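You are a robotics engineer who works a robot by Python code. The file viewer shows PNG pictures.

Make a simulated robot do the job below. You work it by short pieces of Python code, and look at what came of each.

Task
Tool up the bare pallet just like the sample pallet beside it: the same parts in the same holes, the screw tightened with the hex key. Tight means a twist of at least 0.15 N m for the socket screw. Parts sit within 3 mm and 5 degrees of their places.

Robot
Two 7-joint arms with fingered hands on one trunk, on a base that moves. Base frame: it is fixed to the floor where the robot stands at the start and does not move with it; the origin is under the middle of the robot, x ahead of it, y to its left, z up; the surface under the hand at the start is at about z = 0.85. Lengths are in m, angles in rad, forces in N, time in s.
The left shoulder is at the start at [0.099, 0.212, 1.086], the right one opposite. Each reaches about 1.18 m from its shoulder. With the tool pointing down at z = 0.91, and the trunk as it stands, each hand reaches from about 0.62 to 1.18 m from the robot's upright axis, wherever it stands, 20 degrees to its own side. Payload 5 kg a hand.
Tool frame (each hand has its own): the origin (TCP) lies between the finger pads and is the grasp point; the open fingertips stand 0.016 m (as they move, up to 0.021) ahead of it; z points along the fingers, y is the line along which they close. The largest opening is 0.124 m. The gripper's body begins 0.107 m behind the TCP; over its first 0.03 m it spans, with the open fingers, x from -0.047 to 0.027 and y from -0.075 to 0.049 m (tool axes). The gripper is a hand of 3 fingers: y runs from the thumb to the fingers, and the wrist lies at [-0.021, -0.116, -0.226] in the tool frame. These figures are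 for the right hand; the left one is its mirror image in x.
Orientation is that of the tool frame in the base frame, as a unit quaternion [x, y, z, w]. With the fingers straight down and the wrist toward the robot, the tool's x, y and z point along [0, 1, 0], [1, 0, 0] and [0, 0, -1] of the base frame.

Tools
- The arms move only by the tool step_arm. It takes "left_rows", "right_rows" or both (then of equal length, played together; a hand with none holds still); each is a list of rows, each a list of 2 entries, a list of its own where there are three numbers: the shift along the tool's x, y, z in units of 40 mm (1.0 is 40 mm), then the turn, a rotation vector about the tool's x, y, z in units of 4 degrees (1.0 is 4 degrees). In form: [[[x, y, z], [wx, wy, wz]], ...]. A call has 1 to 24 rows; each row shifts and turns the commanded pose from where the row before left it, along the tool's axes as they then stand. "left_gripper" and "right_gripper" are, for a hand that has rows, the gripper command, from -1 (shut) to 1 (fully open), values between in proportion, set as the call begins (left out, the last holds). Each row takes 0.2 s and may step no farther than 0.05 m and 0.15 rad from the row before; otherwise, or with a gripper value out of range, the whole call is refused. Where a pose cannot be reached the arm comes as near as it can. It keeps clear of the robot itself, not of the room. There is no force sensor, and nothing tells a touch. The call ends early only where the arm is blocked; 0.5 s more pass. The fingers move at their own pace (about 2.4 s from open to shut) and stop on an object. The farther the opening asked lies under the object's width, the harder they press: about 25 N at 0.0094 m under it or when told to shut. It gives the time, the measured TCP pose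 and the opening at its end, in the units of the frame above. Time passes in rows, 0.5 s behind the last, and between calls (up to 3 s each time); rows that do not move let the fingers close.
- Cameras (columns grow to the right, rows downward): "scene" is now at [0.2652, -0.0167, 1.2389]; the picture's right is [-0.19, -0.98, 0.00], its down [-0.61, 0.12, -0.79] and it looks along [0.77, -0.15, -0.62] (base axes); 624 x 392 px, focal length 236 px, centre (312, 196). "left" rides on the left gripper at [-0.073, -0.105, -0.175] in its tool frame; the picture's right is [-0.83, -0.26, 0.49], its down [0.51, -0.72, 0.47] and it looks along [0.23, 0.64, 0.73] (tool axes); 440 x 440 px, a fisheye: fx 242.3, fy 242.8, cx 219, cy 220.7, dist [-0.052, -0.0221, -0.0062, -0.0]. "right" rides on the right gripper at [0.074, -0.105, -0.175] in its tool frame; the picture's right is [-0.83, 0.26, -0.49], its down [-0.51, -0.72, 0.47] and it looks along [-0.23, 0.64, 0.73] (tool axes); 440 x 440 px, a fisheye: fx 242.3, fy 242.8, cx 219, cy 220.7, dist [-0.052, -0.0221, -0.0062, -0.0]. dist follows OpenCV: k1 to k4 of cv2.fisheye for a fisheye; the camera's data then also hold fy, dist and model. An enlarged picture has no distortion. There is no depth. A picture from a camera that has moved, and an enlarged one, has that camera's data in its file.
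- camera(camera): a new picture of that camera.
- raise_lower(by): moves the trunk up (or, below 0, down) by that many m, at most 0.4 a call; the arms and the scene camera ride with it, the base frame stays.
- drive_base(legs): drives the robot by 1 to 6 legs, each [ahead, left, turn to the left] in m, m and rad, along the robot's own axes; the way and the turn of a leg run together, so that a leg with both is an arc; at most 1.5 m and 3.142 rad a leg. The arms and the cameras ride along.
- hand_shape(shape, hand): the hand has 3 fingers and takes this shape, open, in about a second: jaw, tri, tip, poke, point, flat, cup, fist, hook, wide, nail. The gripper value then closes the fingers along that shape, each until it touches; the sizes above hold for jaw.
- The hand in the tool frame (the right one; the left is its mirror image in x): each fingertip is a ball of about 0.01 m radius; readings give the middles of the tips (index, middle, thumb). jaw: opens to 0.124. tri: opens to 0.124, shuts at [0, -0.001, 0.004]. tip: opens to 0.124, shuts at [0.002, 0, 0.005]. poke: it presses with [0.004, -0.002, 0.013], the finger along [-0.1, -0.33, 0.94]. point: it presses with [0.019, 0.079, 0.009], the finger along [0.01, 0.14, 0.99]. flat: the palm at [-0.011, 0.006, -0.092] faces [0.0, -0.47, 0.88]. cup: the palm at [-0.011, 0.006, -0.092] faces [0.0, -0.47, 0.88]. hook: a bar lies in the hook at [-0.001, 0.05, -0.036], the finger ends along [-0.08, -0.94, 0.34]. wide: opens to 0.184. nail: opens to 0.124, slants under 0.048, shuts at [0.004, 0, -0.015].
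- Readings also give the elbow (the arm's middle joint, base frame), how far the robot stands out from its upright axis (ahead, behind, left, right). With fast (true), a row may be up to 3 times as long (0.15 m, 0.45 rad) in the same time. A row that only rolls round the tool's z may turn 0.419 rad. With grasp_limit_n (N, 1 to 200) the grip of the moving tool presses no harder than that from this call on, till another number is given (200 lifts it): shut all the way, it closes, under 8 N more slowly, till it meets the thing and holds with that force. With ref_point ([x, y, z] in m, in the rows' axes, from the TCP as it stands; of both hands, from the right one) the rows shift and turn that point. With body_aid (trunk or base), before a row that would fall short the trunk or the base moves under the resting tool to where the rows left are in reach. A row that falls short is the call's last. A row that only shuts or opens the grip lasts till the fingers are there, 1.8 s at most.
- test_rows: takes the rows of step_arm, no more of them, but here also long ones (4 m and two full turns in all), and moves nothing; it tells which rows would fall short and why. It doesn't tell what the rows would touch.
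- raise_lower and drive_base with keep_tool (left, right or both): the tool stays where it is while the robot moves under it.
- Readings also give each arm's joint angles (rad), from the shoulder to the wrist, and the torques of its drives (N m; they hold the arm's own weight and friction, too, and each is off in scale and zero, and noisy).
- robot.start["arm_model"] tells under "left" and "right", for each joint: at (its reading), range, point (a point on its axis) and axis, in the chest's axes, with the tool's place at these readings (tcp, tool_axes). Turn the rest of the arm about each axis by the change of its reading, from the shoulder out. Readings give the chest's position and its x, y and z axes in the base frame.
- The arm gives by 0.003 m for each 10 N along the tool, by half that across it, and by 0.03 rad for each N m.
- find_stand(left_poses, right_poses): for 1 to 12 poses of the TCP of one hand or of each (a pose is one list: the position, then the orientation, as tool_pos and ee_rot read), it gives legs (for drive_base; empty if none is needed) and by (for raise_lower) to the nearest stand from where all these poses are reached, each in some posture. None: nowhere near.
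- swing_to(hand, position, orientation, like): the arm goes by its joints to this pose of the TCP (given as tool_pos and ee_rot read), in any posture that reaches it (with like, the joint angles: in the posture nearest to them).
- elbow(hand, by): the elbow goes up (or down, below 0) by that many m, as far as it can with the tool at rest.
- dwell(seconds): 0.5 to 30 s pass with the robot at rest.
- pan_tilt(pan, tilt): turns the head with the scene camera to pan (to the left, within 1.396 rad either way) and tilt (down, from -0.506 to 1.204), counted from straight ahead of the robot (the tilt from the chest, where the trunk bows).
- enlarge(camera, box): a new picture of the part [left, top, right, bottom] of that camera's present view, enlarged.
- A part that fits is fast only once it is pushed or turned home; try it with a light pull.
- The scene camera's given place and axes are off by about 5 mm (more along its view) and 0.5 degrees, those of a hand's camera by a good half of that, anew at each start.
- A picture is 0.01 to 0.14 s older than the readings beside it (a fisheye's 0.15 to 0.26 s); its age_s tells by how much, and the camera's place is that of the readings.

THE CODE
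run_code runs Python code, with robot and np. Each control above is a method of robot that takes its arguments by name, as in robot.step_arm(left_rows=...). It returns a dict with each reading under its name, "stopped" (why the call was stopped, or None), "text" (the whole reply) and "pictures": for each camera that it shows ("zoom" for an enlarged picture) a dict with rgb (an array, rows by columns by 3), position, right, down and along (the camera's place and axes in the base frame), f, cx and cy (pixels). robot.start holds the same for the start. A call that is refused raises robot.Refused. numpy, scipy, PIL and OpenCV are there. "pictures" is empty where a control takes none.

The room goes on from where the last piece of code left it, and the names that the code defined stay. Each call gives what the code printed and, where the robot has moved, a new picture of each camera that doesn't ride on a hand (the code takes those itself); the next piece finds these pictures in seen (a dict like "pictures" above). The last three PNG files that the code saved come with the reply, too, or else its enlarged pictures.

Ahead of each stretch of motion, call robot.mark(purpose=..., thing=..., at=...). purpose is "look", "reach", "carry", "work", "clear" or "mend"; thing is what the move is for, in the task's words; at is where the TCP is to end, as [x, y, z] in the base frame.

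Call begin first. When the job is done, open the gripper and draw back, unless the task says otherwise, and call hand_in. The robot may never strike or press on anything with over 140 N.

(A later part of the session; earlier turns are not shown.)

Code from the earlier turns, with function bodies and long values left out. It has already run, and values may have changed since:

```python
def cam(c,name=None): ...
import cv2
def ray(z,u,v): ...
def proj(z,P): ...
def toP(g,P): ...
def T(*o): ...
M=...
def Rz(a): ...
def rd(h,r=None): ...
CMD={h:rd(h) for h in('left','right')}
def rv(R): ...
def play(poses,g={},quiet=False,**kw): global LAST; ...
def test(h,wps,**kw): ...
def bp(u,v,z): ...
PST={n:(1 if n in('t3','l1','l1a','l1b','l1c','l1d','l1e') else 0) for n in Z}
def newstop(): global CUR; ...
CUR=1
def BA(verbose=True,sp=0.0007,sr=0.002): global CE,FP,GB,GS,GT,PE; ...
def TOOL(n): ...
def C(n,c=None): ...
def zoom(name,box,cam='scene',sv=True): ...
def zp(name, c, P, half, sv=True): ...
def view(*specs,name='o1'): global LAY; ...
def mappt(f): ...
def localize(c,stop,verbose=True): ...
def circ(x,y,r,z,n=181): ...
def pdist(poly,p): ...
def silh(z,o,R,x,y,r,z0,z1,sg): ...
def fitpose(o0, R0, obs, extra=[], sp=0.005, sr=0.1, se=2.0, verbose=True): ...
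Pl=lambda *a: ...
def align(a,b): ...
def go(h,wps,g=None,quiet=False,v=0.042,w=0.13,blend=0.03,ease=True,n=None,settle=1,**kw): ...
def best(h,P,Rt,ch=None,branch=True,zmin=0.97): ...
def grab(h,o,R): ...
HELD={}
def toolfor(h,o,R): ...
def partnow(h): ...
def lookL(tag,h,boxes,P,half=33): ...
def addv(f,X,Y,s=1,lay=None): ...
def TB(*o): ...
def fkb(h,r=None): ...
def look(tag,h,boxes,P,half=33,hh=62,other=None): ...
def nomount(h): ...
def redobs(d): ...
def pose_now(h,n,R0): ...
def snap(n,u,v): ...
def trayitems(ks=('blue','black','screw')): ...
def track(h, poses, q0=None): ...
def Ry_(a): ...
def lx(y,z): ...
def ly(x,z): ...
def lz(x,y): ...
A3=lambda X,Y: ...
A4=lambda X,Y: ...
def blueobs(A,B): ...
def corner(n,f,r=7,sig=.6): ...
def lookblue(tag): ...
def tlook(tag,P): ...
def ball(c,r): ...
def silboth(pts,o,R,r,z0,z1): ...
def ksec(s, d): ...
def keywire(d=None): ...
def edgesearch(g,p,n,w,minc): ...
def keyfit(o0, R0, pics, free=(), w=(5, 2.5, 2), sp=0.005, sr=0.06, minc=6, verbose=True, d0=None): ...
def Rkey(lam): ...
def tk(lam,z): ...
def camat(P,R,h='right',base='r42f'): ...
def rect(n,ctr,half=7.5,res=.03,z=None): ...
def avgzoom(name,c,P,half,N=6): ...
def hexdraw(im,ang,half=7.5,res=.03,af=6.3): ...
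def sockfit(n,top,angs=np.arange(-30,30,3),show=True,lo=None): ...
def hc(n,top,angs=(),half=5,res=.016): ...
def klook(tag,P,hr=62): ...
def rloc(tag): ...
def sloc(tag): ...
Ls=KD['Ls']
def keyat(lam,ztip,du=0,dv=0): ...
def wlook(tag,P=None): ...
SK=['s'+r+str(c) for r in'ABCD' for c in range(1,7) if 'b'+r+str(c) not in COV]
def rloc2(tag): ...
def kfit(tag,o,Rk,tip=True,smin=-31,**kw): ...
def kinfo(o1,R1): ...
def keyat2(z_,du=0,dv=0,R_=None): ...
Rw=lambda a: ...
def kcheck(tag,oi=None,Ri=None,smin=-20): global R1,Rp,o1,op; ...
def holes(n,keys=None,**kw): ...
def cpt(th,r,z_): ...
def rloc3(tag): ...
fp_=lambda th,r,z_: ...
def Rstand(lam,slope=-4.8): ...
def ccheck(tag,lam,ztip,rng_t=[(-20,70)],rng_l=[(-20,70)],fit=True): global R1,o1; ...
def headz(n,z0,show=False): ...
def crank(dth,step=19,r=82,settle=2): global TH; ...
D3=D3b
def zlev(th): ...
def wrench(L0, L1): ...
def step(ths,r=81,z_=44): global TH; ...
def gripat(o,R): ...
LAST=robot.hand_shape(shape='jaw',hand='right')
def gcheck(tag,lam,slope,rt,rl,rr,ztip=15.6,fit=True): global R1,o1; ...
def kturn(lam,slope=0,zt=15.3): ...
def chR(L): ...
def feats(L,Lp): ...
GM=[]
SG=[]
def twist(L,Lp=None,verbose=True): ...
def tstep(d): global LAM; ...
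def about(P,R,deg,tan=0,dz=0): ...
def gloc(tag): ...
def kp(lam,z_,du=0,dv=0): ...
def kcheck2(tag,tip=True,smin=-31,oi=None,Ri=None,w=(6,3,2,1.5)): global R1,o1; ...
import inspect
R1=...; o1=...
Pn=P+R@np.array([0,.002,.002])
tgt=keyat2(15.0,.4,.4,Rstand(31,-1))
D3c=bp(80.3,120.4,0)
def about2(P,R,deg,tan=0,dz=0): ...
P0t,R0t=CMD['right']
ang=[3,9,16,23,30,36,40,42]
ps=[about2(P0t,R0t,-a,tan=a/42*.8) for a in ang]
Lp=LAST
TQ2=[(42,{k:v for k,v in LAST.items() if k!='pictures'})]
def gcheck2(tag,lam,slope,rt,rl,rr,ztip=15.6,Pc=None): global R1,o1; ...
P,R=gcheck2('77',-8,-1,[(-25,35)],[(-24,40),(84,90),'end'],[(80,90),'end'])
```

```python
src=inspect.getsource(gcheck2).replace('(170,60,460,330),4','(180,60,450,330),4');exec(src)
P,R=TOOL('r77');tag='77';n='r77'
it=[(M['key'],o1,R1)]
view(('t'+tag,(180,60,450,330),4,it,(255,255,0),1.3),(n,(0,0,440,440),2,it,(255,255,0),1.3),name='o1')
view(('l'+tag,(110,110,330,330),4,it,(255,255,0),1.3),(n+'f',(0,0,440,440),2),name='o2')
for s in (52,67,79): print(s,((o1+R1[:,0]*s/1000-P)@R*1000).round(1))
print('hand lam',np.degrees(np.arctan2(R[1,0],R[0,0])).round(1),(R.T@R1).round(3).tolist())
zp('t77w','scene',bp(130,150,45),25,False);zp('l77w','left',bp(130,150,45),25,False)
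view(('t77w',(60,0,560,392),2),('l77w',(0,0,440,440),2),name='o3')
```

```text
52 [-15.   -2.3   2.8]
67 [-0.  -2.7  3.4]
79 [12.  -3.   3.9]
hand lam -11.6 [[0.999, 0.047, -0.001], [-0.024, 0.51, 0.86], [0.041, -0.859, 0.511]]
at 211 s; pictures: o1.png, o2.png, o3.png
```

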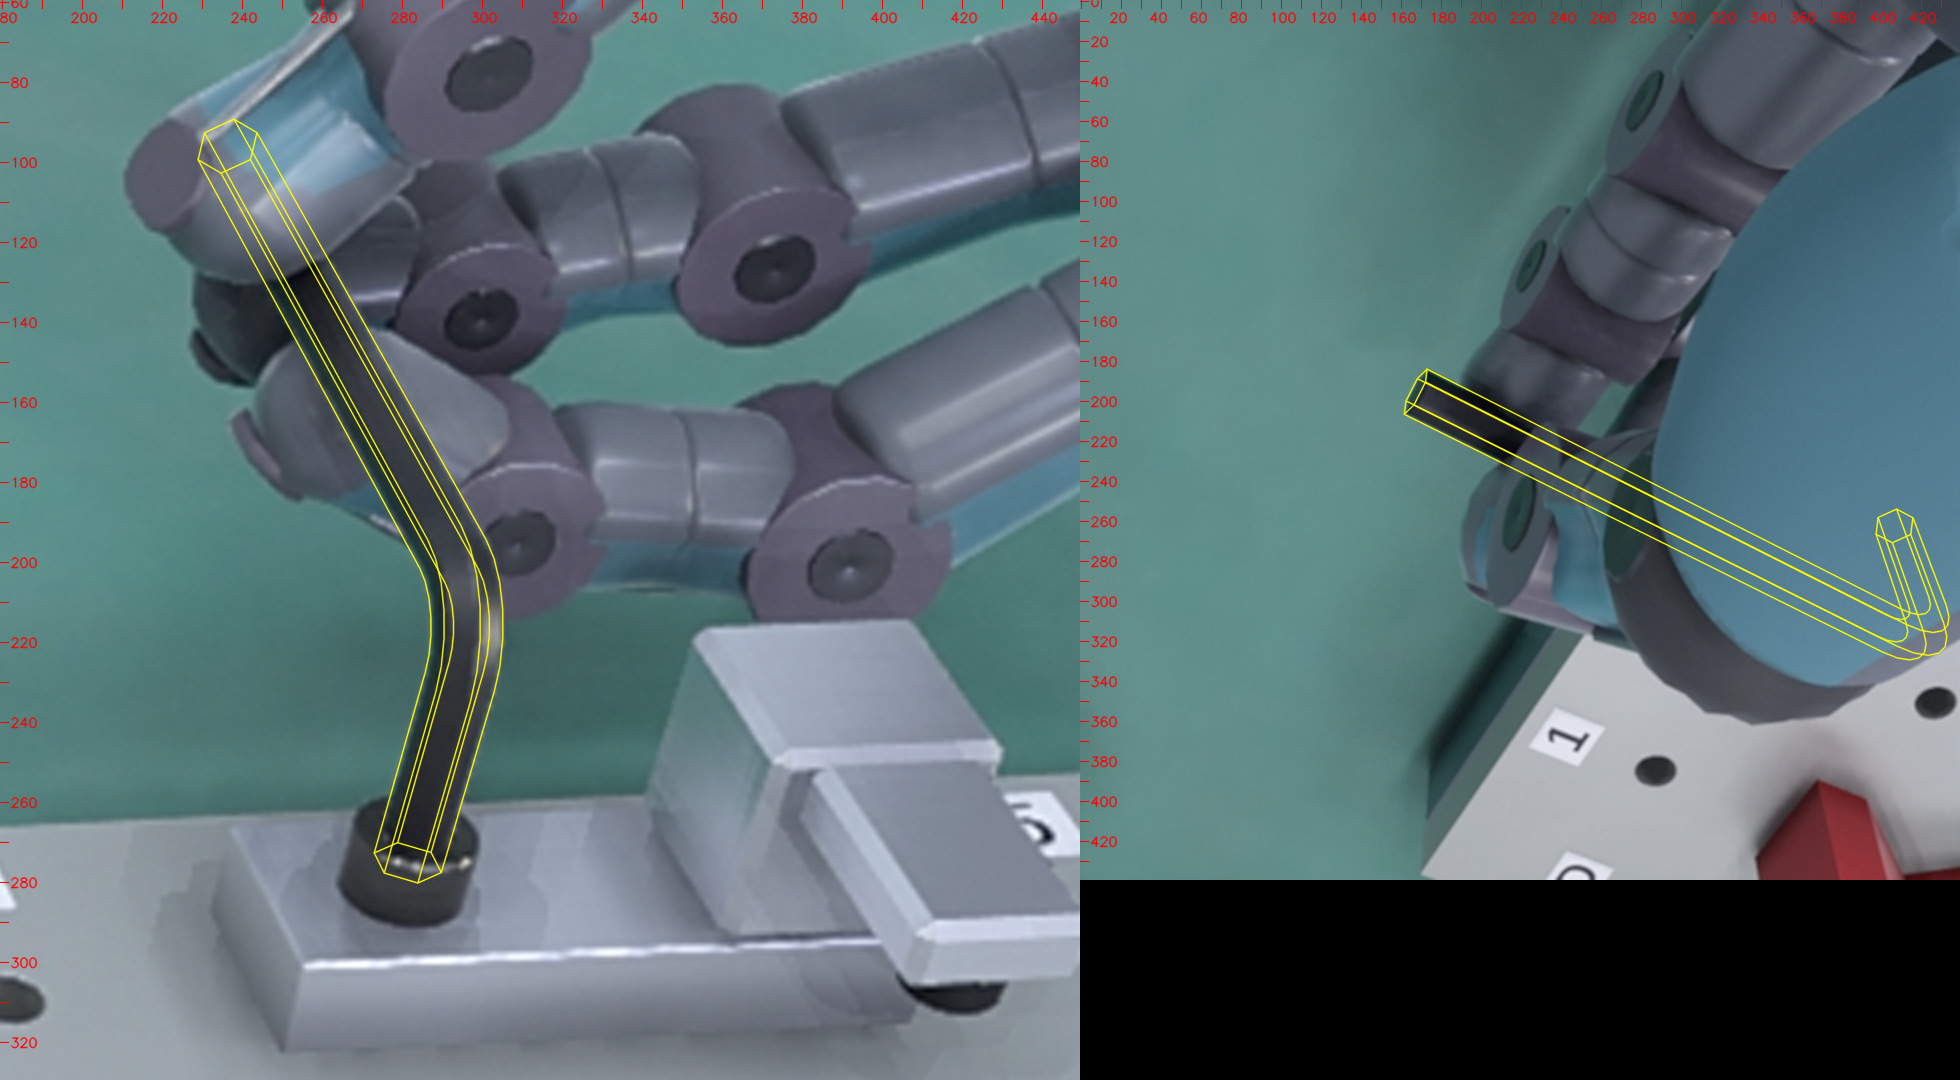

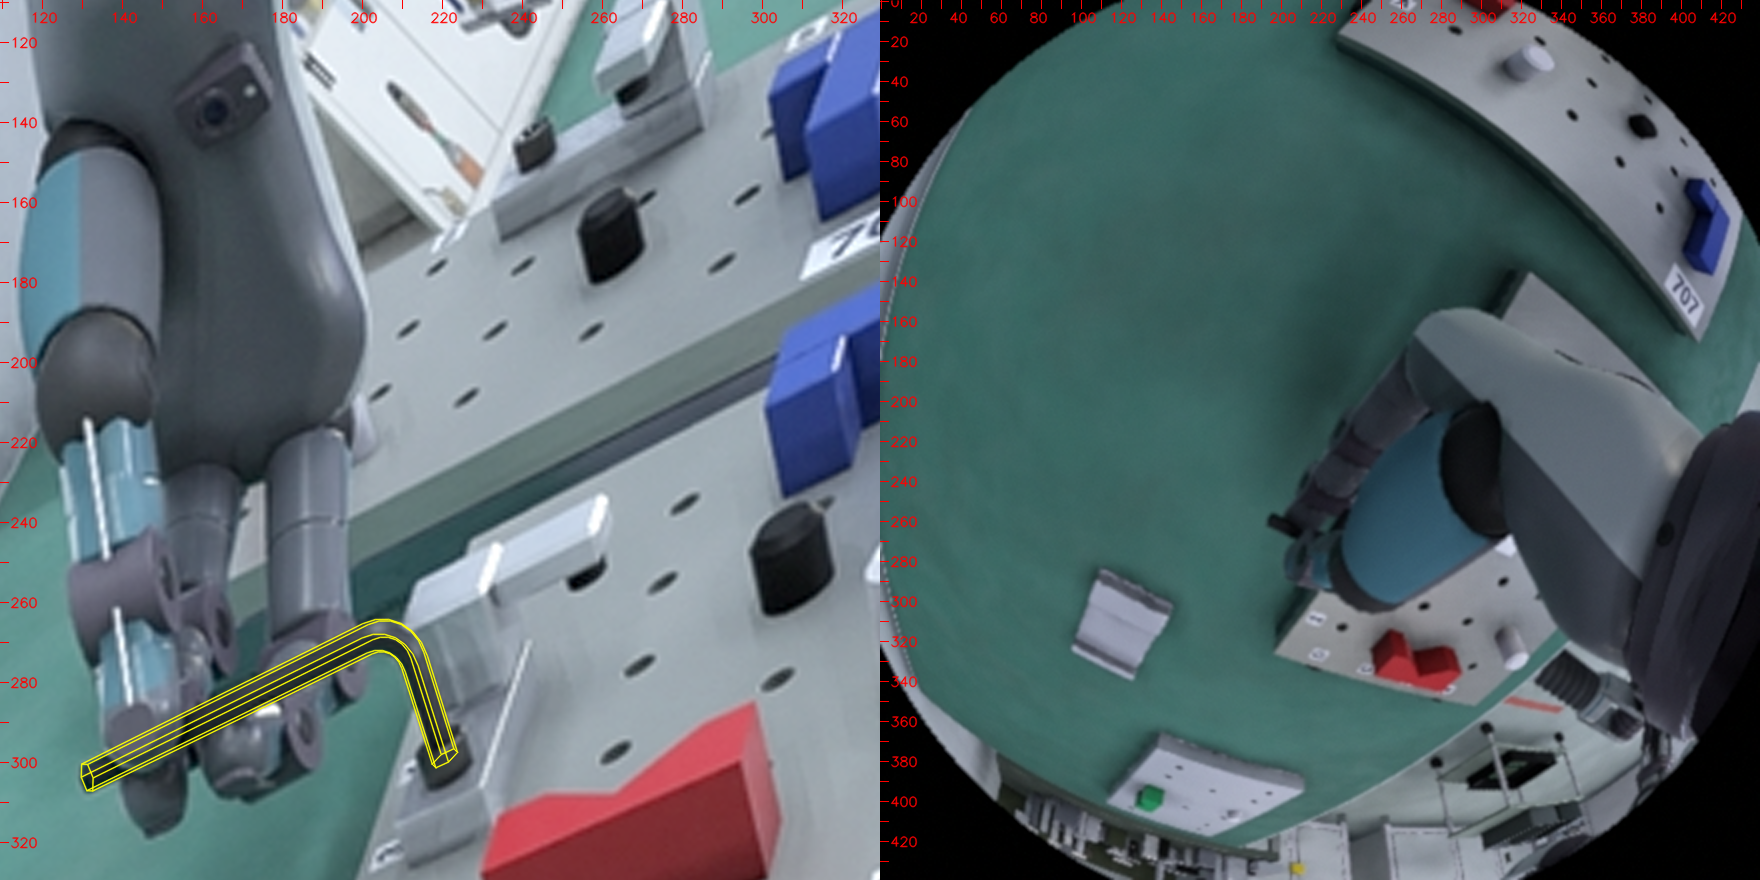

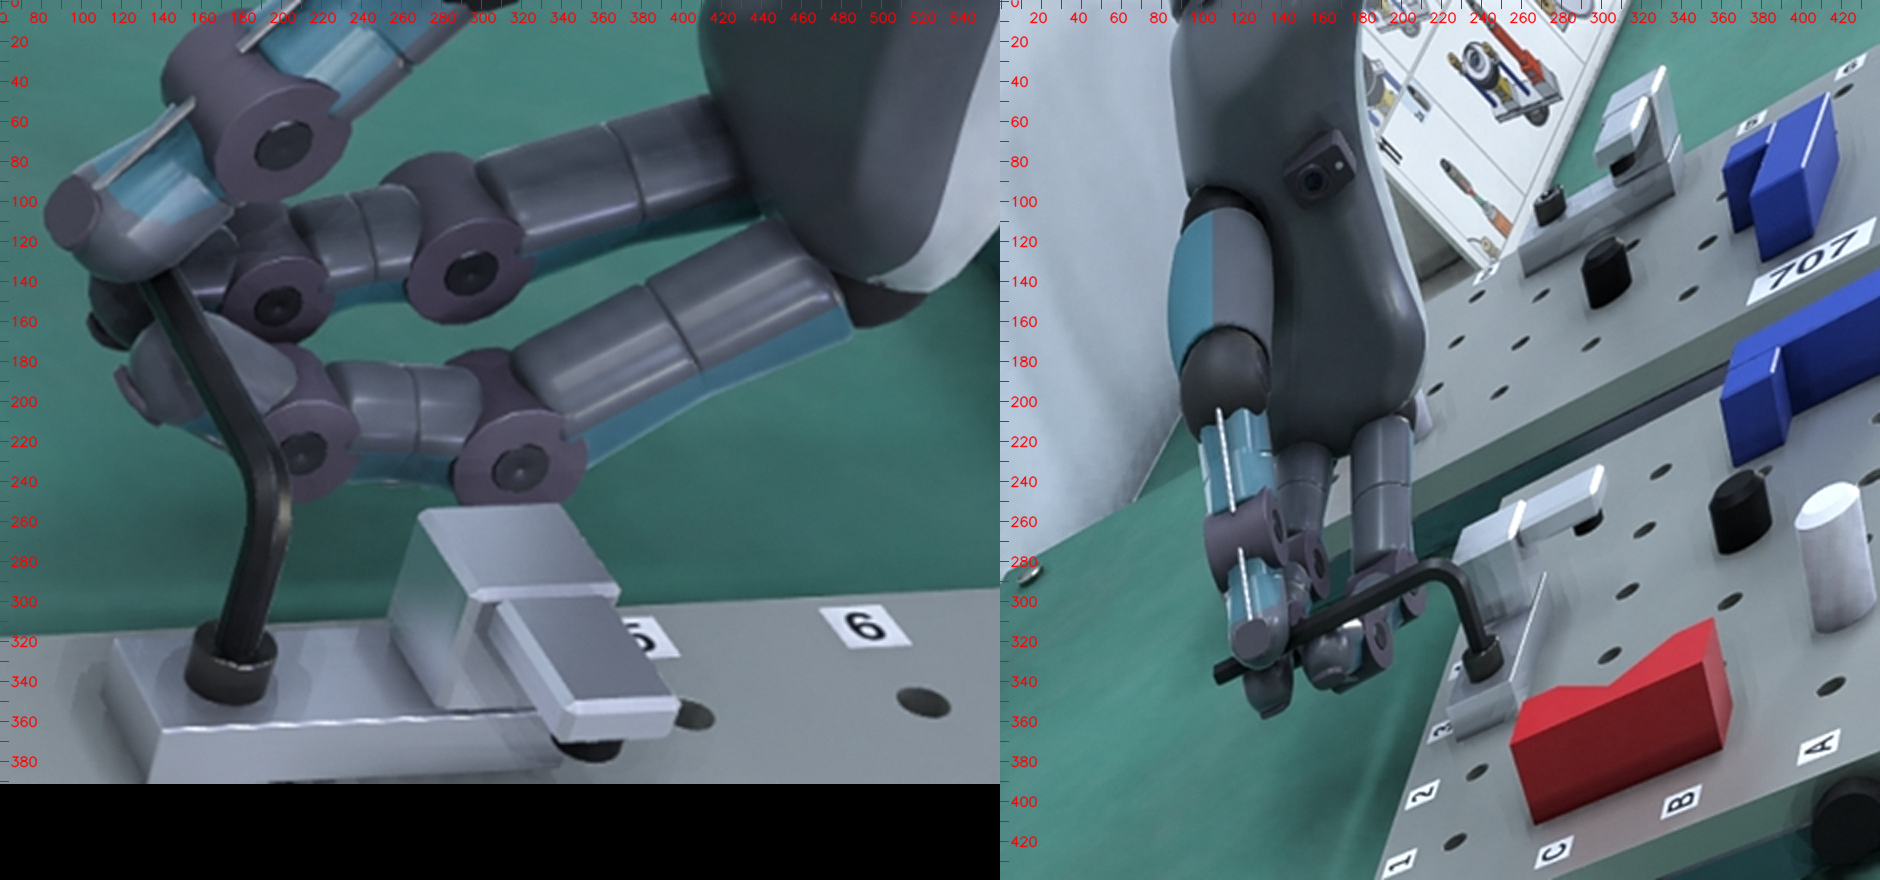

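```python
pip=T(('t77',392,201),('l77',196.5,279));dip=T(('t77',309,195),('l77',185,290.5))
print(pip,dip)
pip=pip[0] if isinstance(pip,tuple) else pip;dip=dip[0] if isinstance(dip,tuple) else dip
for p in(pip,dip): print((toP(GB,p)*1000).round(1),((p-P)@R*1000).round(1))
z=C('t77');print('mm/px',np.linalg.norm(pip-z['position'])/z['f']*1000)
pc=T(('t77',406,214),('l77',226,245.5));print(pc)
pc=pc[0] if isinstance(pc,tuple) else pc;print(toP(GB,pc)*1000)
def clr(P_,R_):
    out=[]
    for c,r in((pip,.0118),(dip,.0102)):
        cl=(c-P)@R;a=np.linspace(0,2*np.pi,48);pts=cl+np.c_[0*a,np.cos(a),np.sin(a)]*r
        Q=np.array([toP(GB,P_+R_@p)*1000 for p in pts]);lo=np.array([110.5,108.5,0]);hi=np.array([133.5,131.5,36])
        out.append(np.linalg.norm(np.maximum(0,np.maximum(lo-Q,Q-hi)),axis=1).min().round(1))
    return out
for d in range(0,30,2): print(-11.6-d,clr(*about2(P,R,-d)))
```

```text
(array([ 0.7081, -0.3622,  0.8982]), [0.0014, 0.0014]) (array([ 0.7127, -0.3237,  0.9055]), [0.0006, 0.0006])
[142.6 159.4  20.5] [-21.9  51.1 -36.4]
[103.8 160.   27.8] [-25.1  25.4  -6.5]
mm/px 0.47369352549610605
(array([ 0.666 , -0.3377,  0.922 ]), [0.0028, 0.0028])
[122.7162 115.0177  44.3139]
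-11.6 [np.float64(28.6), np.float64(27.5)]
-13.6 [np.float64(26.8), np.float64(26.3)]
-15.6 [np.float64(25.0), np.float64(25.0)]
-17.6 [np.float64(23.2), np.float64(23.8)]
-19.6 [np.float64(21.5), np.float64(22.4)]
-21.6 [np.float64(19.8), np.float64(21.1)]
-23.6 [np.float64(18.2), np.float64(19.6)]
-25.6 [np.float64(16.6), np.float64(18.2)]
-27.6 [np.float64(15.0), np.float64(16.7)]
-29.6 [np.float64(13.6), np.float64(15.2)]
-31.6 [np.float64(12.4), np.float64(13.6)]
-33.6 [np.float64(11.3), np.float64(12.1)]
-35.6 [np.float64(10.6), np.float64(10.4)]
-37.6 [np.float64(10.3), np.float64(8.8)]
-39.6 [np.float64(10.4), np.float64(7.2)]
at 211 s; pictures: none, as the robot has not moved
```

```python
def onx(n,u,v,x,P,R):
    z=C(n);d=ray(z,u,v);d=d[1] if isinstance(d,tuple) else d;o=z['position'];t=(x-(o-P)@R[:,0])/(d@R[:,0]);return o+t*d
zp('l77z','left',bp(120,160,35),18,False)
its=[]
for x in(-.026,-.028,-.030):
    a=onx('t77',392,201,x,P,R);b=onx('t77',309,195,x,P,R);print(x,(toP(GB,a)*1000).round(1),((a-P)@R*1000).round(1),(toP(GB,b)*1000).round(1),((b-P)@R*1000).round(1),proj(C('l77z'),a).round(1),proj(C('l77z'),b).round(1))
post=[np.array(e) for e in M['clamp']]
Rcl=np.array(GB[1]) if False else None
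cs=[bp(u,v,36) for u,v in((110.5,131.5),(133.5,131.5),(133.5,108.5),(110.5,108.5))]
print([proj(C('t77'),c).round(1) for c in cs],[proj(C('l77z'),c).round(1) for c in cs])
view(('l77z',(60,60,380,380),4),name='o1')
```

```text
-0.026 [139.9 155.6  25. ] [-26.   46.  -36.6] [103.5 159.1  27.7] [-26.   25.4  -6.2] [233.6 246.4] [209.9 285.5]
-0.028 [138.7 153.7  26.4] [-28.   44.4 -36.4] [102.5 157.2  29. ] [-28.   23.8  -6.2] [235.8 243. ] [212.  281.9]
-0.03 [137.6 151.8  27.8] [-30.   42.7 -36.2] [101.4 155.3  30.4] [-30.   22.2  -6.1] [237.9 239.4] [214.2 278.3]
[array([354.4, 215.5]), array([408., 213.]), array([432., 246.]), array([376.8, 248.7])] [array([261.1, 231.4]), array([270.3, 204.9]), array([317.3, 180.9]), array([308.6, 207.6])]
at 211 s; pictures: o1.png
```

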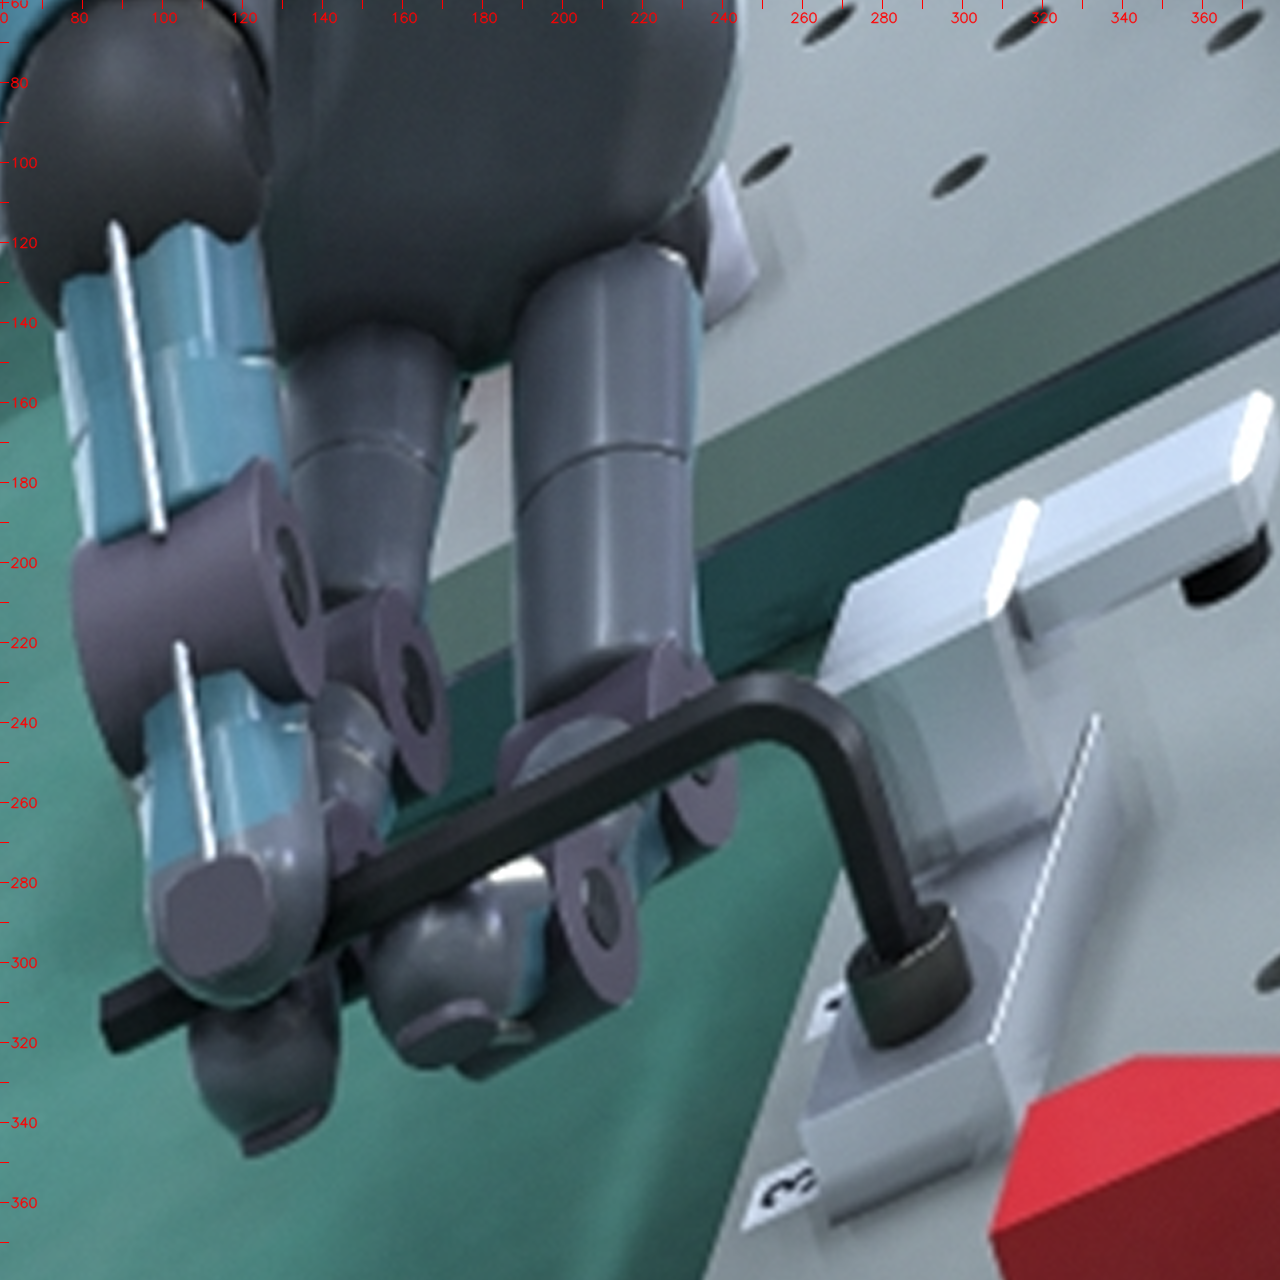

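```python
dipl=np.array([-26.5,25.4,-6.2]);pipl=np.array([-26.5,46,-36.6]);tipl=np.array([-25.7,7.6,3.9]);mcpl=np.array([-28,50,-90])
def clr(P_,R_):
    pts=[];a=np.linspace(0,2*np.pi,36)
    for c0,c1,r in((tipl,dipl,9),(dipl,dipl,10.2),(dipl,pipl,9),(pipl,pipl,11.8),(pipl,mcpl,10)):
        for t in np.linspace(0,1,12): pts+=list(c0+(c1-c0)*t+np.c_[0*a,np.cos(a),np.sin(a)]*r)
    Q=np.array([toP(GB,P_+R_@p/1000)*1000 for p in pts]);lo=np.array([110.5,108.5,0]);hi=np.array([133.5,131.5,36])
    return np.linalg.norm(np.maximum(0,np.maximum(lo-Q,Q-hi)),axis=1).min().round(1),Q[:,2].min().round(1)
for d in range(0,30,2): print(round(-11.6-d,1),clr(*about2(P,R,-d)))
Pc,Rc0=CMD['right']
test('right',[about2(Pc,Rc0,-d) for d in (8,16,24)]);
```

```text
-11.6 (np.float64(23.9), np.float64(13.3))
-13.6 (np.float64(22.1), np.float64(13.3))
-15.6 (np.float64(20.4), np.float64(13.3))
-17.6 (np.float64(18.6), np.float64(13.3))
-19.6 (np.float64(16.9), np.float64(13.3))
-21.6 (np.float64(15.2), np.float64(13.3))
-23.6 (np.float64(13.6), np.float64(13.3))
-25.6 (np.float64(11.9), np.float64(13.3))
-27.6 (np.float64(10.3), np.float64(13.3))
-29.6 (np.float64(8.8), np.float64(13.3))
-31.6 (np.float64(7.2), np.float64(13.3))
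-33.6 (np.float64(5.8), np.float64(13.3))
-35.6 (np.float64(4.3), np.float64(13.3))
-37.6 (np.float64(2.9), np.float64(13.3))
-39.6 (np.float64(1.6), np.float64(13.3))
every row is in reach
right fingertips at the last pose, as now bent (base frame): [[0.737, -0.341, 0.915], [0.716, -0.329, 0.914], [0.735, -0.33, 0.934]]
at 211 s; pictures: scene
```

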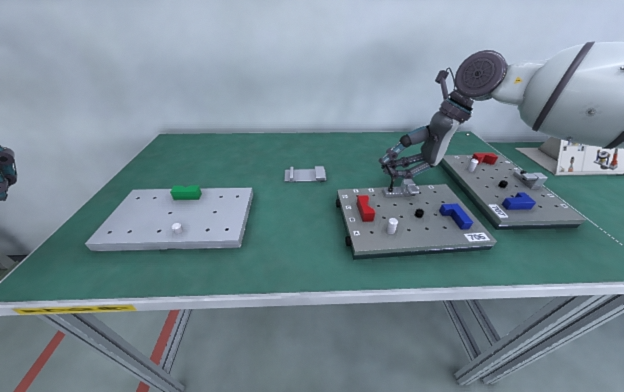

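```python
Pc,Rc0=CMD['right']
ps=[about2(Pc,Rc0,-a,tan=a/23.5*.8) for a in (3,8.5,14,19,22,23.5)]
robot.mark(purpose='work',thing='socket screw',at=[round(float(x),4) for x in ps[-1][0]])
Lp=LAST;play({'right':ps});newstop();twist(LAST,Lp);TQ2.append((65.5,{k:v for k,v in LAST.items() if k!='pictures'}));Lp78=Lp
P,R=gcheck2('78',-32,-1,[(-25,35)],[(-24,40),(84,90),'end'],[(80,90),'end'],Pc=bp(110,145,35))
print('clear',clr(P,R));Pr,Rr=rd('right');print('cam - reading',((P-Pr)*1000).round(2),np.degrees(rv(R@Rr.T)).round(2))
```

```text
right t 213.0 pos [ 0.7302 -0.3367  0.9245] err mm [1.8 1.8 0.6] rot err deg [ 0.03 -0.13  0.34] w 0.0 stop None
  tips [[0.0094, 0.0059, 0.0049], [-0.0157, 0.0076, 0.0039], [-0.0001, -0.0129, 0.0031]] q [2.463, 1.307, -1.789, 1.932, -1.347, 1.208, -0.36] tau [25.11, -4.74, 16.51, -1.32, -0.4, -0.09, -0.06] elb [0.2525, -0.6637, 1.1281] chest [0.0812, 0.001, 1.1058]
  F [-1.7 -4.3 -0.2] couple [ 0.06 -0.1   0.09] twist cw 0.22 +- 0.09 force part 0.31 res [-0.63  3.34 -0.79 -1.19 -0.54  0.63 -0.  ] tips [[9.4, 5.9, 4.9], [-15.7, 7.6, 3.9], [-0.1, -12.9, 3.1]]
loc right 82 13 [-0.8  0.5 -1.8 -1.7  1.8  0.1] rms 0.21 max 0.6
tool vs cmd [0.7 2.7 0.6] [ 0.05 -0.1   0.28]
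loc scene 82 21 [-0.1  0.  -0.   0.   0.1  0.1] rms 0.14 max 0.3
loc left 82 14 [-0.5 -0.3  0.3 -2.8  1.1  0.6] rms 0.36 max 1.0
key o [ 0.6763 -0.2965  0.9256] d mm [ 0.  -0.1  0.2] rot deg [ 0.2  0.  -0.2] {'Ls': 32.15, 'Ll': 91.4, 'rb': 9.25, 'af': 6.0} sd [0.2  0.15 0.2 ] [0.34 0.29 0.15] bias px [-0.33 -0.43 -0.56]
   t78 42 med 0.13
   l78 54 med 0.18
   r78 10 med 0.06
tip [ 80.31 120.41  15.77] corner [ 80.65 120.94  47.91] lam -32.24 lever slope -1.11 roll -0.13
52 [-13.9  -2.2   3.7]
67 [ 1.  -2.4  4.5]
79 [13.  -2.7  5.1]
hand lam -35.5 [[0.998, 0.056, -0.011], [-0.018, 0.499, 0.866], [0.054, -0.865, 0.5]]
clear (np.float64(4.0), np.float64(13.5))
cam - reading [-1.02  0.9  -0.05] [ 0.02  0.03 -0.06]
at 213 s; pictures: scene, r78f.png, o1.png, o2.png
```

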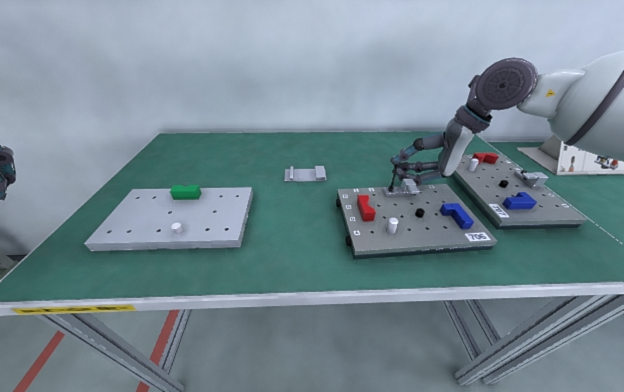

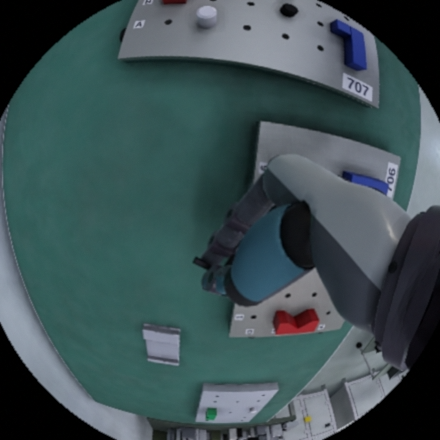

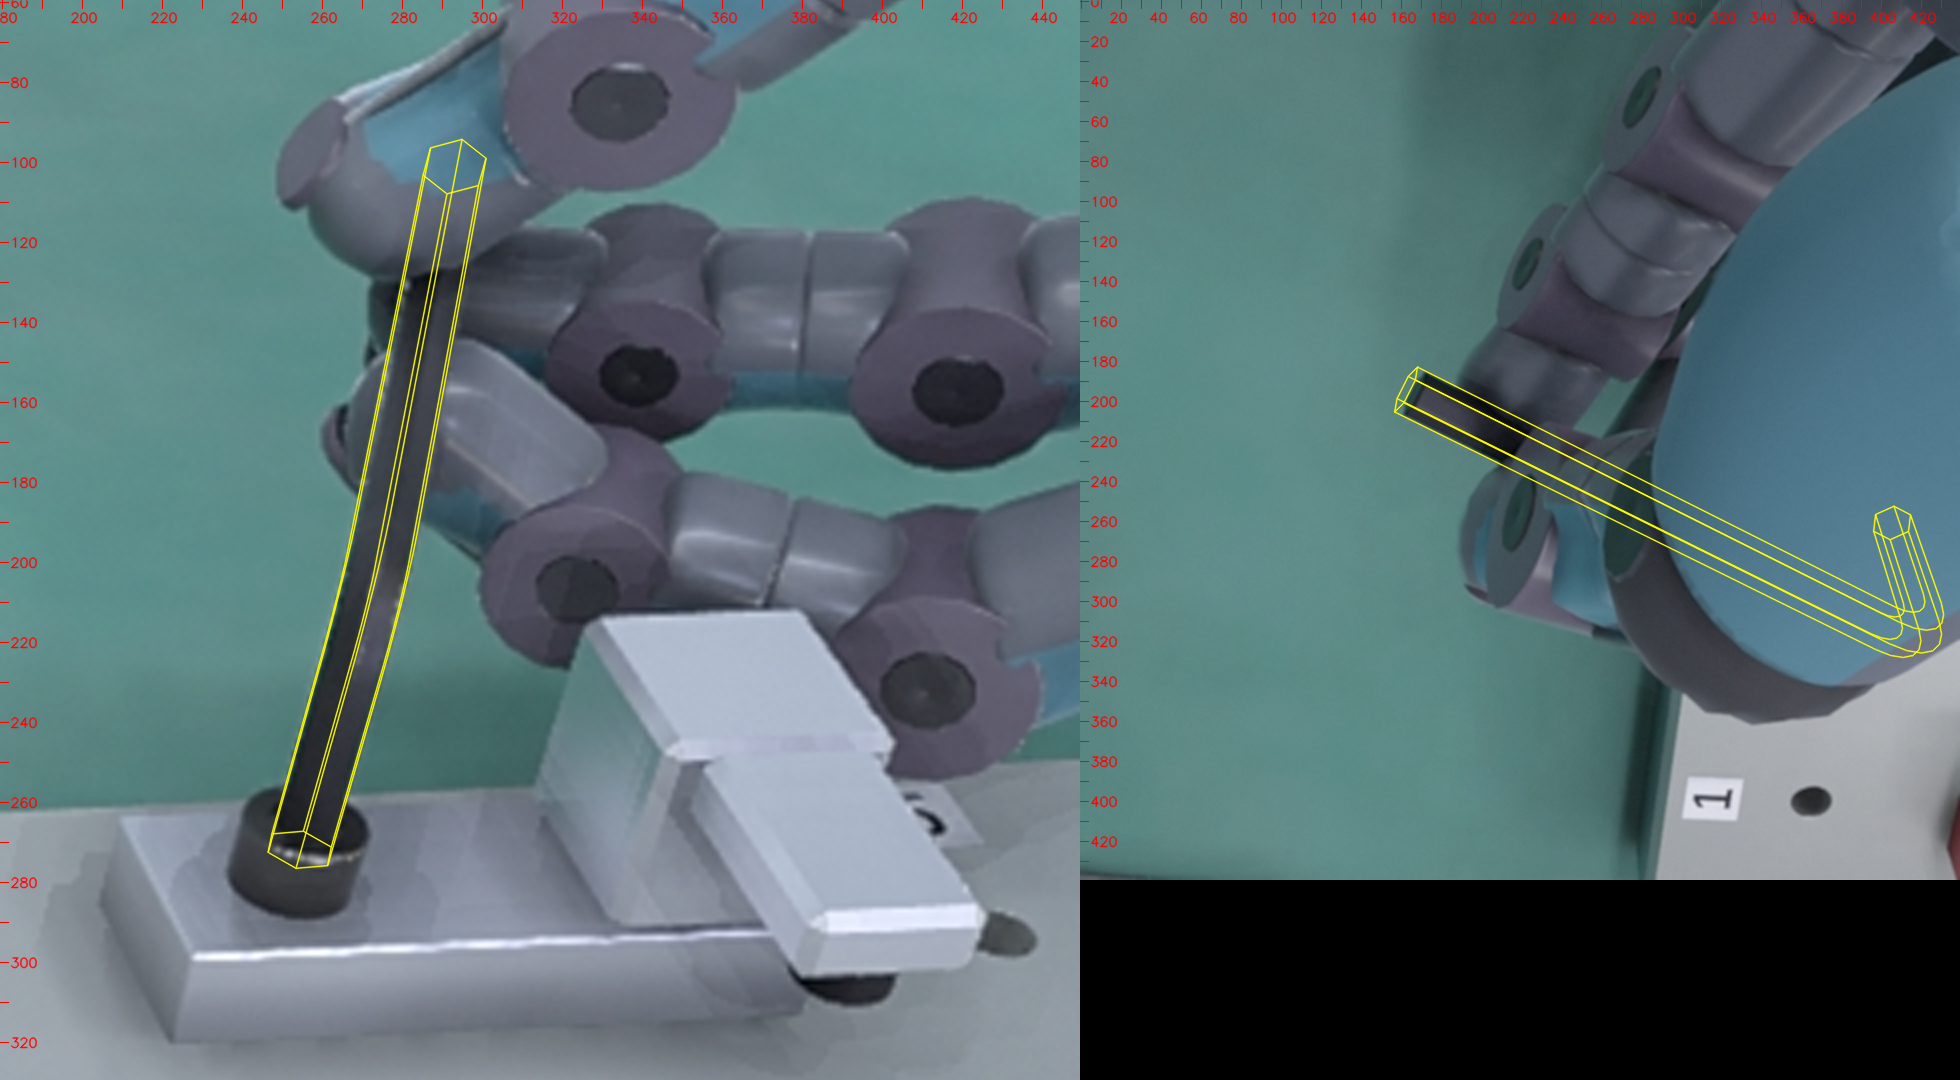

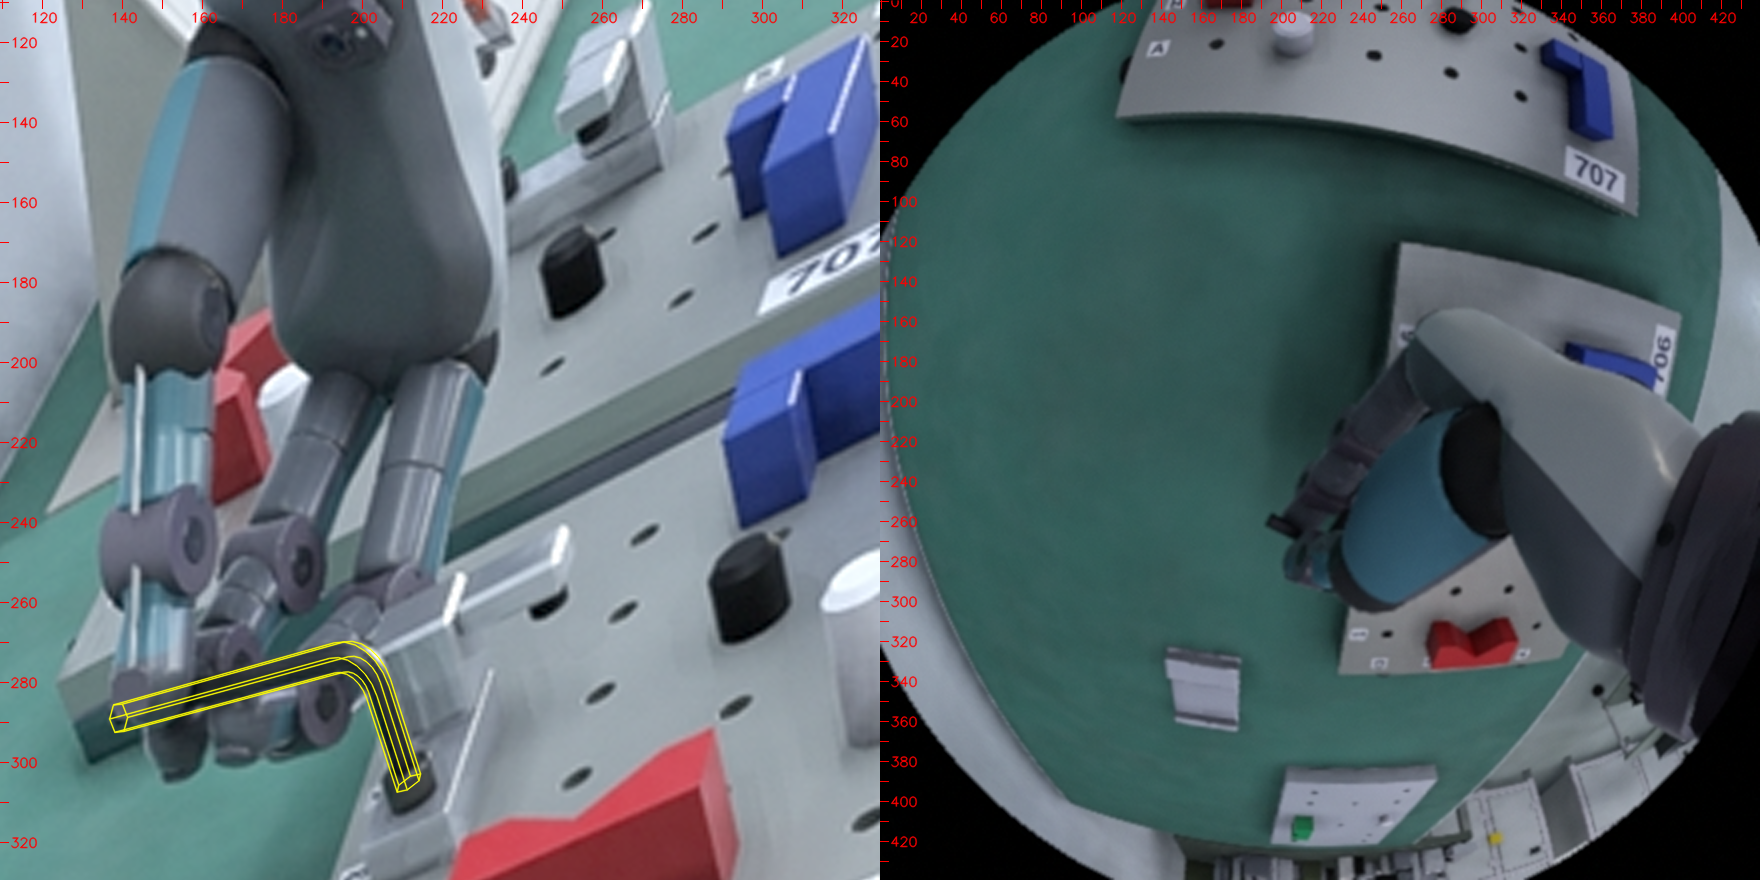

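```python
print(SG)
RS=[]
for i in range(12):
    r=robot.camera(camera='scene');RS.append(r)
print([k for k in RS[0]])
if 'right_joint torques' in RS[0]:
    A=np.array([r['right_joint torques'] for r in RS]);print(A,A.std(0),A.mean(0),LAST['right_joint torques'],[r.get('time_s') for r in RS])
```

```text
[np.float64(0.47206515897836027), np.float64(0.4136865205350302), np.float64(0.3720637718150806), np.float64(0.41272364749104506), np.float64(0.08577988249907532), np.float64(0.09127391185898373), np.float64(0.05755698975576504)]
['stopped', 'text', 'taken', 'pictures']
at 213 s; pictures: none, as the robot has not moved
```

```python
L78=LAST;DW=[]
for i in range(2):
    r=robot.dwell(seconds=.5);DW.append(r);print(r['time_s'],r['right_joint torques'],r['right_joint angles'],r['right_tool_pos'])
print(L78['right_joint torques'],L78['right_joint angles'],L78['right_tool_pos'])
print([r['left_joint torques'] for r in DW+[L78]])
```

```text
213.5 [24.87, -5.35, 17.42, -2.1, -0.33, 0.13, 0.08] [2.463, 1.306, -1.789, 1.93, -1.346, 1.208, -0.36] [0.7301, -0.3368, 0.9245]
214.0 [24.92, -5.13, 16.92, -2.2, -0.44, 0.08, 0.12] [2.463, 1.306, -1.789, 1.93, -1.346, 1.208, -0.36] [0.7301, -0.3368, 0.9246]
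[25.11, -4.74, 16.51, -1.32, -0.4, -0.09, -0.06] [2.463, 1.307, -1.789, 1.932, -1.347, 1.208, -0.36] [0.7302, -0.3367, 0.9245]
[[23.08, 0.36, 17.71, -2.07, 0.94, 0.87, 0.01], [22.34, -0.22, 17.8, -2.23, 1.03, 1.03, -0.16], [22.58, 0.38, 18.15, -2.11, 0.86, 0.81, 0.03]]
at 214 s; pictures: scene
```

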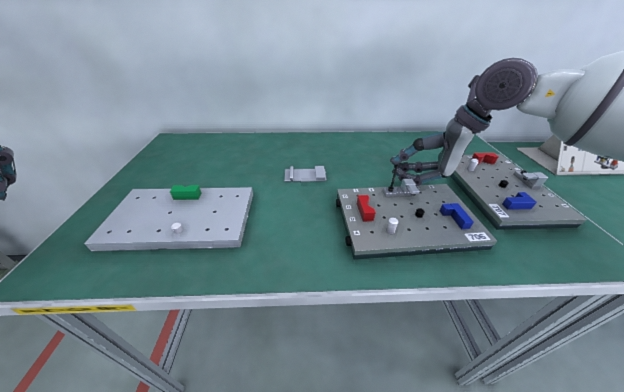

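```python
for i in range(5): DW.append(robot.dwell(seconds=.5))
def avgL(Ls_):
    L=dict(Ls_[-1]);L['right_joint torques']=np.mean([l['right_joint torques'] for l in Ls_],0).tolist();return L
print([round(twist(l,Lp78,False),2) for l in [L78]+DW])
print(np.array([l['right_joint torques'] for l in [L78]+DW]).std(0,ddof=1).round(2))
La=avgL([L78]+DW);twist(La,Lp78);print('friction terms',[round(g[-1],3) for g in GM])
SG0=list(SG)
for k in(.4,.5):
    SG=[s*k for s in SG0];twist(La,Lp78)
SG=SG0
print(DW[-1]['right_fingertips'],DW[-1]['right_tool_pos'])
```

```text
[np.float64(0.22), np.float64(0.33), np.float64(0.33), np.float64(0.24), np.float64(0.36), np.float64(0.4), np.float64(0.29), np.float64(0.3)]
[0.18 0.41 0.4  0.33 0.04 0.07 0.07]
  F [-1.9 -4.5  0. ] couple [ 0.04 -0.02  0.02] twist cw 0.31 +- 0.09 force part 0.33 res [-0.74  3.05 -0.5  -1.57 -0.52  0.79  0.11] tips [[9.4, 5.9, 4.9], [-15.7, 7.6, 3.9], [-0.1, -12.9, 3.1]]
friction terms [np.float64(0.01), np.float64(-0.08), np.float64(0.135), np.float64(-0.006), np.float64(0.006), np.float64(0.037), np.float64(-0.005)]
  F [-1.9 -4.8 -0.1] couple [ 0.12 -0.04  0.05] twist cw 0.29 +- 0.06 force part 0.34 res [-0.74  3.05 -0.5  -1.57 -0.52  0.79  0.11] tips [[9.4, 5.9, 4.9], [-15.7, 7.6, 3.9], [-0.1, -12.9, 3.1]]
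  F [-1.9 -4.7 -0.1] couple [ 0.1  -0.04  0.04] twist cw 0.30 +- 0.07 force part 0.34 res [-0.74  3.05 -0.5  -1.57 -0.52  0.79  0.11] tips [[9.4, 5.9, 4.9], [-15.7, 7.6, 3.9], [-0.1, -12.9, 3.1]]
[[0.0094, 0.0059, 0.0049], [-0.0157, 0.0076, 0.0039], [-0.0001, -0.0129, 0.0031]] [0.7301, -0.3368, 0.9246]
at 217 s; pictures: scene
```

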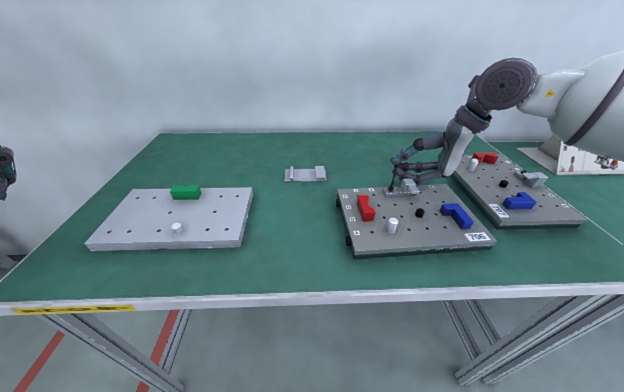

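```python
H78=((o1-P)@R,R.T@R1);o78,R78=o1.copy(),R1.copy();P78,Rt78=P,R
Pc,Rc0=CMD['right']
def pitch(P_,R_,deg):
    G=P_+R_@np.array([-.002,-.0025,.004]);X=R_[:,0];ax=np.cross([0,0,1.],X);ax/=np.linalg.norm(ax)   # +deg: outer end down, key tip up
    Q=cv2.Rodrigues(ax*np.radians(deg))[0];return G+Q@(P_-G),Q@R_
t=pitch(*about2(Pc,Rc0,6),3);print(np.degrees(np.arcsin(t[1][2,0])),np.degrees(np.arcsin(Rc0[2,0])),clr(t[0]+(P-Pc)*.3,t[1]))
ps=[about2(Pc,Rc0,2.5),pitch(*about2(Pc,Rc0,5),1.2),t,t]
robot.mark(purpose='work',thing='hex key',at=[round(float(x),4) for x in t[0]])
Lp=LAST;play({'right':ps});newstop();twist(LAST,Lp);Lp79=Lp
P,R=gcheck2('79',-28.5,-1,[(-25,35)],[(-24,40),(84,90),'end'],[(80,90),'end'],Pc=bp(110,145,35))
print('clear',clr(P,R));Pr,Rr=rd('right');print('cam - reading',((P-Pr)*1000).round(2),np.degrees(rv(R@Rr.T)).round(2))
print('free key would be');kinfo(P+R@H78[0],R@H78[1])
```

```text
-3.5346835411314865 -0.5346835411314856 (np.float64(7.4), np.float64(14.6))
right t 217.8 pos [ 0.7324 -0.331   0.9241] err mm [-0.2  1.7  0.3] rot err deg [-0.12 -0.27  0.39] w 0.0 stop None
  tips [[0.0094, 0.0059, 0.0049], [-0.0163, 0.0078, 0.005], [-0.0001, -0.0129, 0.0031]] q [2.456, 1.271, -1.798, 1.857, -1.248, 1.244, -0.508] tau [27.11, -7.33, 17.95, -0.68, 0.33, -0.54, -0.06] elb [0.2681, -0.6584, 1.1321] chest [0.0802, 0.0001, 1.1079]
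  F [-0.3 -0.8  0.6] couple [ 0.04 -0.    0.03] twist cw 0.03 +- 0.09 force part 0.06 res [-0.17  0.57  0.48 -0.56 -0.    0.03 -0.02] tips [[9.4, 5.9, 4.9], [-16.3, 7.8, 5.0], [-0.1, -12.9, 3.1]]
loc right 83 17 [-0.2  2.4  0.   1.5  2.9  1.1] rms 0.21 max 0.6
tool vs cmd [-0.1  1.4  0.4] [-0.1  -0.12  0.36]
loc scene 83 21 [-0.1 -0.   0.  -0.  -0.   0.1] rms 0.18 max 0.4
loc left 83 14 [-0.   0.1  0.2 -2.9  0.3  0.8] rms 0.27 max 1.0
key o [ 0.6755 -0.2966  0.925 ] d mm [-0.8 -0.2 -0.5] rot deg [ 0.4 -1.1  0.6] {'Ls': 32.15, 'Ll': 91.4, 'rb': 9.25, 'af': 6.0} sd [0.1  0.08 0.19] [0.35 0.25 0.11] bias px [-0.58 -0.37 -0.81]
   t79 46 med 0.22
   l79 57 med 0.2
   r79 13 med 0.11
tip [ 80.3  120.25  15.11] corner [ 80.78 120.17  47.25] lam -27.93 lever slope -0.19 roll -0.84
52 [-14.7  -1.7   3.3]
67 [ 0.3 -2.6  3.2]
79 [12.2 -3.3  3.1]
hand lam -29.4 [[0.998, 0.026, 0.055], [-0.061, 0.512, 0.857], [-0.006, -0.859, 0.512]]
clear (np.float64(7.2), np.float64(14.7))
cam - reading [ 0.1  -0.3   0.01] [ 0.02  0.15 -0.03]
free key would be
tip [ 81.21 118.58  18.82] corner [ 82.07 120.67  50.89] lam -26.15 lever slope -4.01 roll -0.17
at 218 s; pictures: scene, r79f.png, o1.png, o2.png
```

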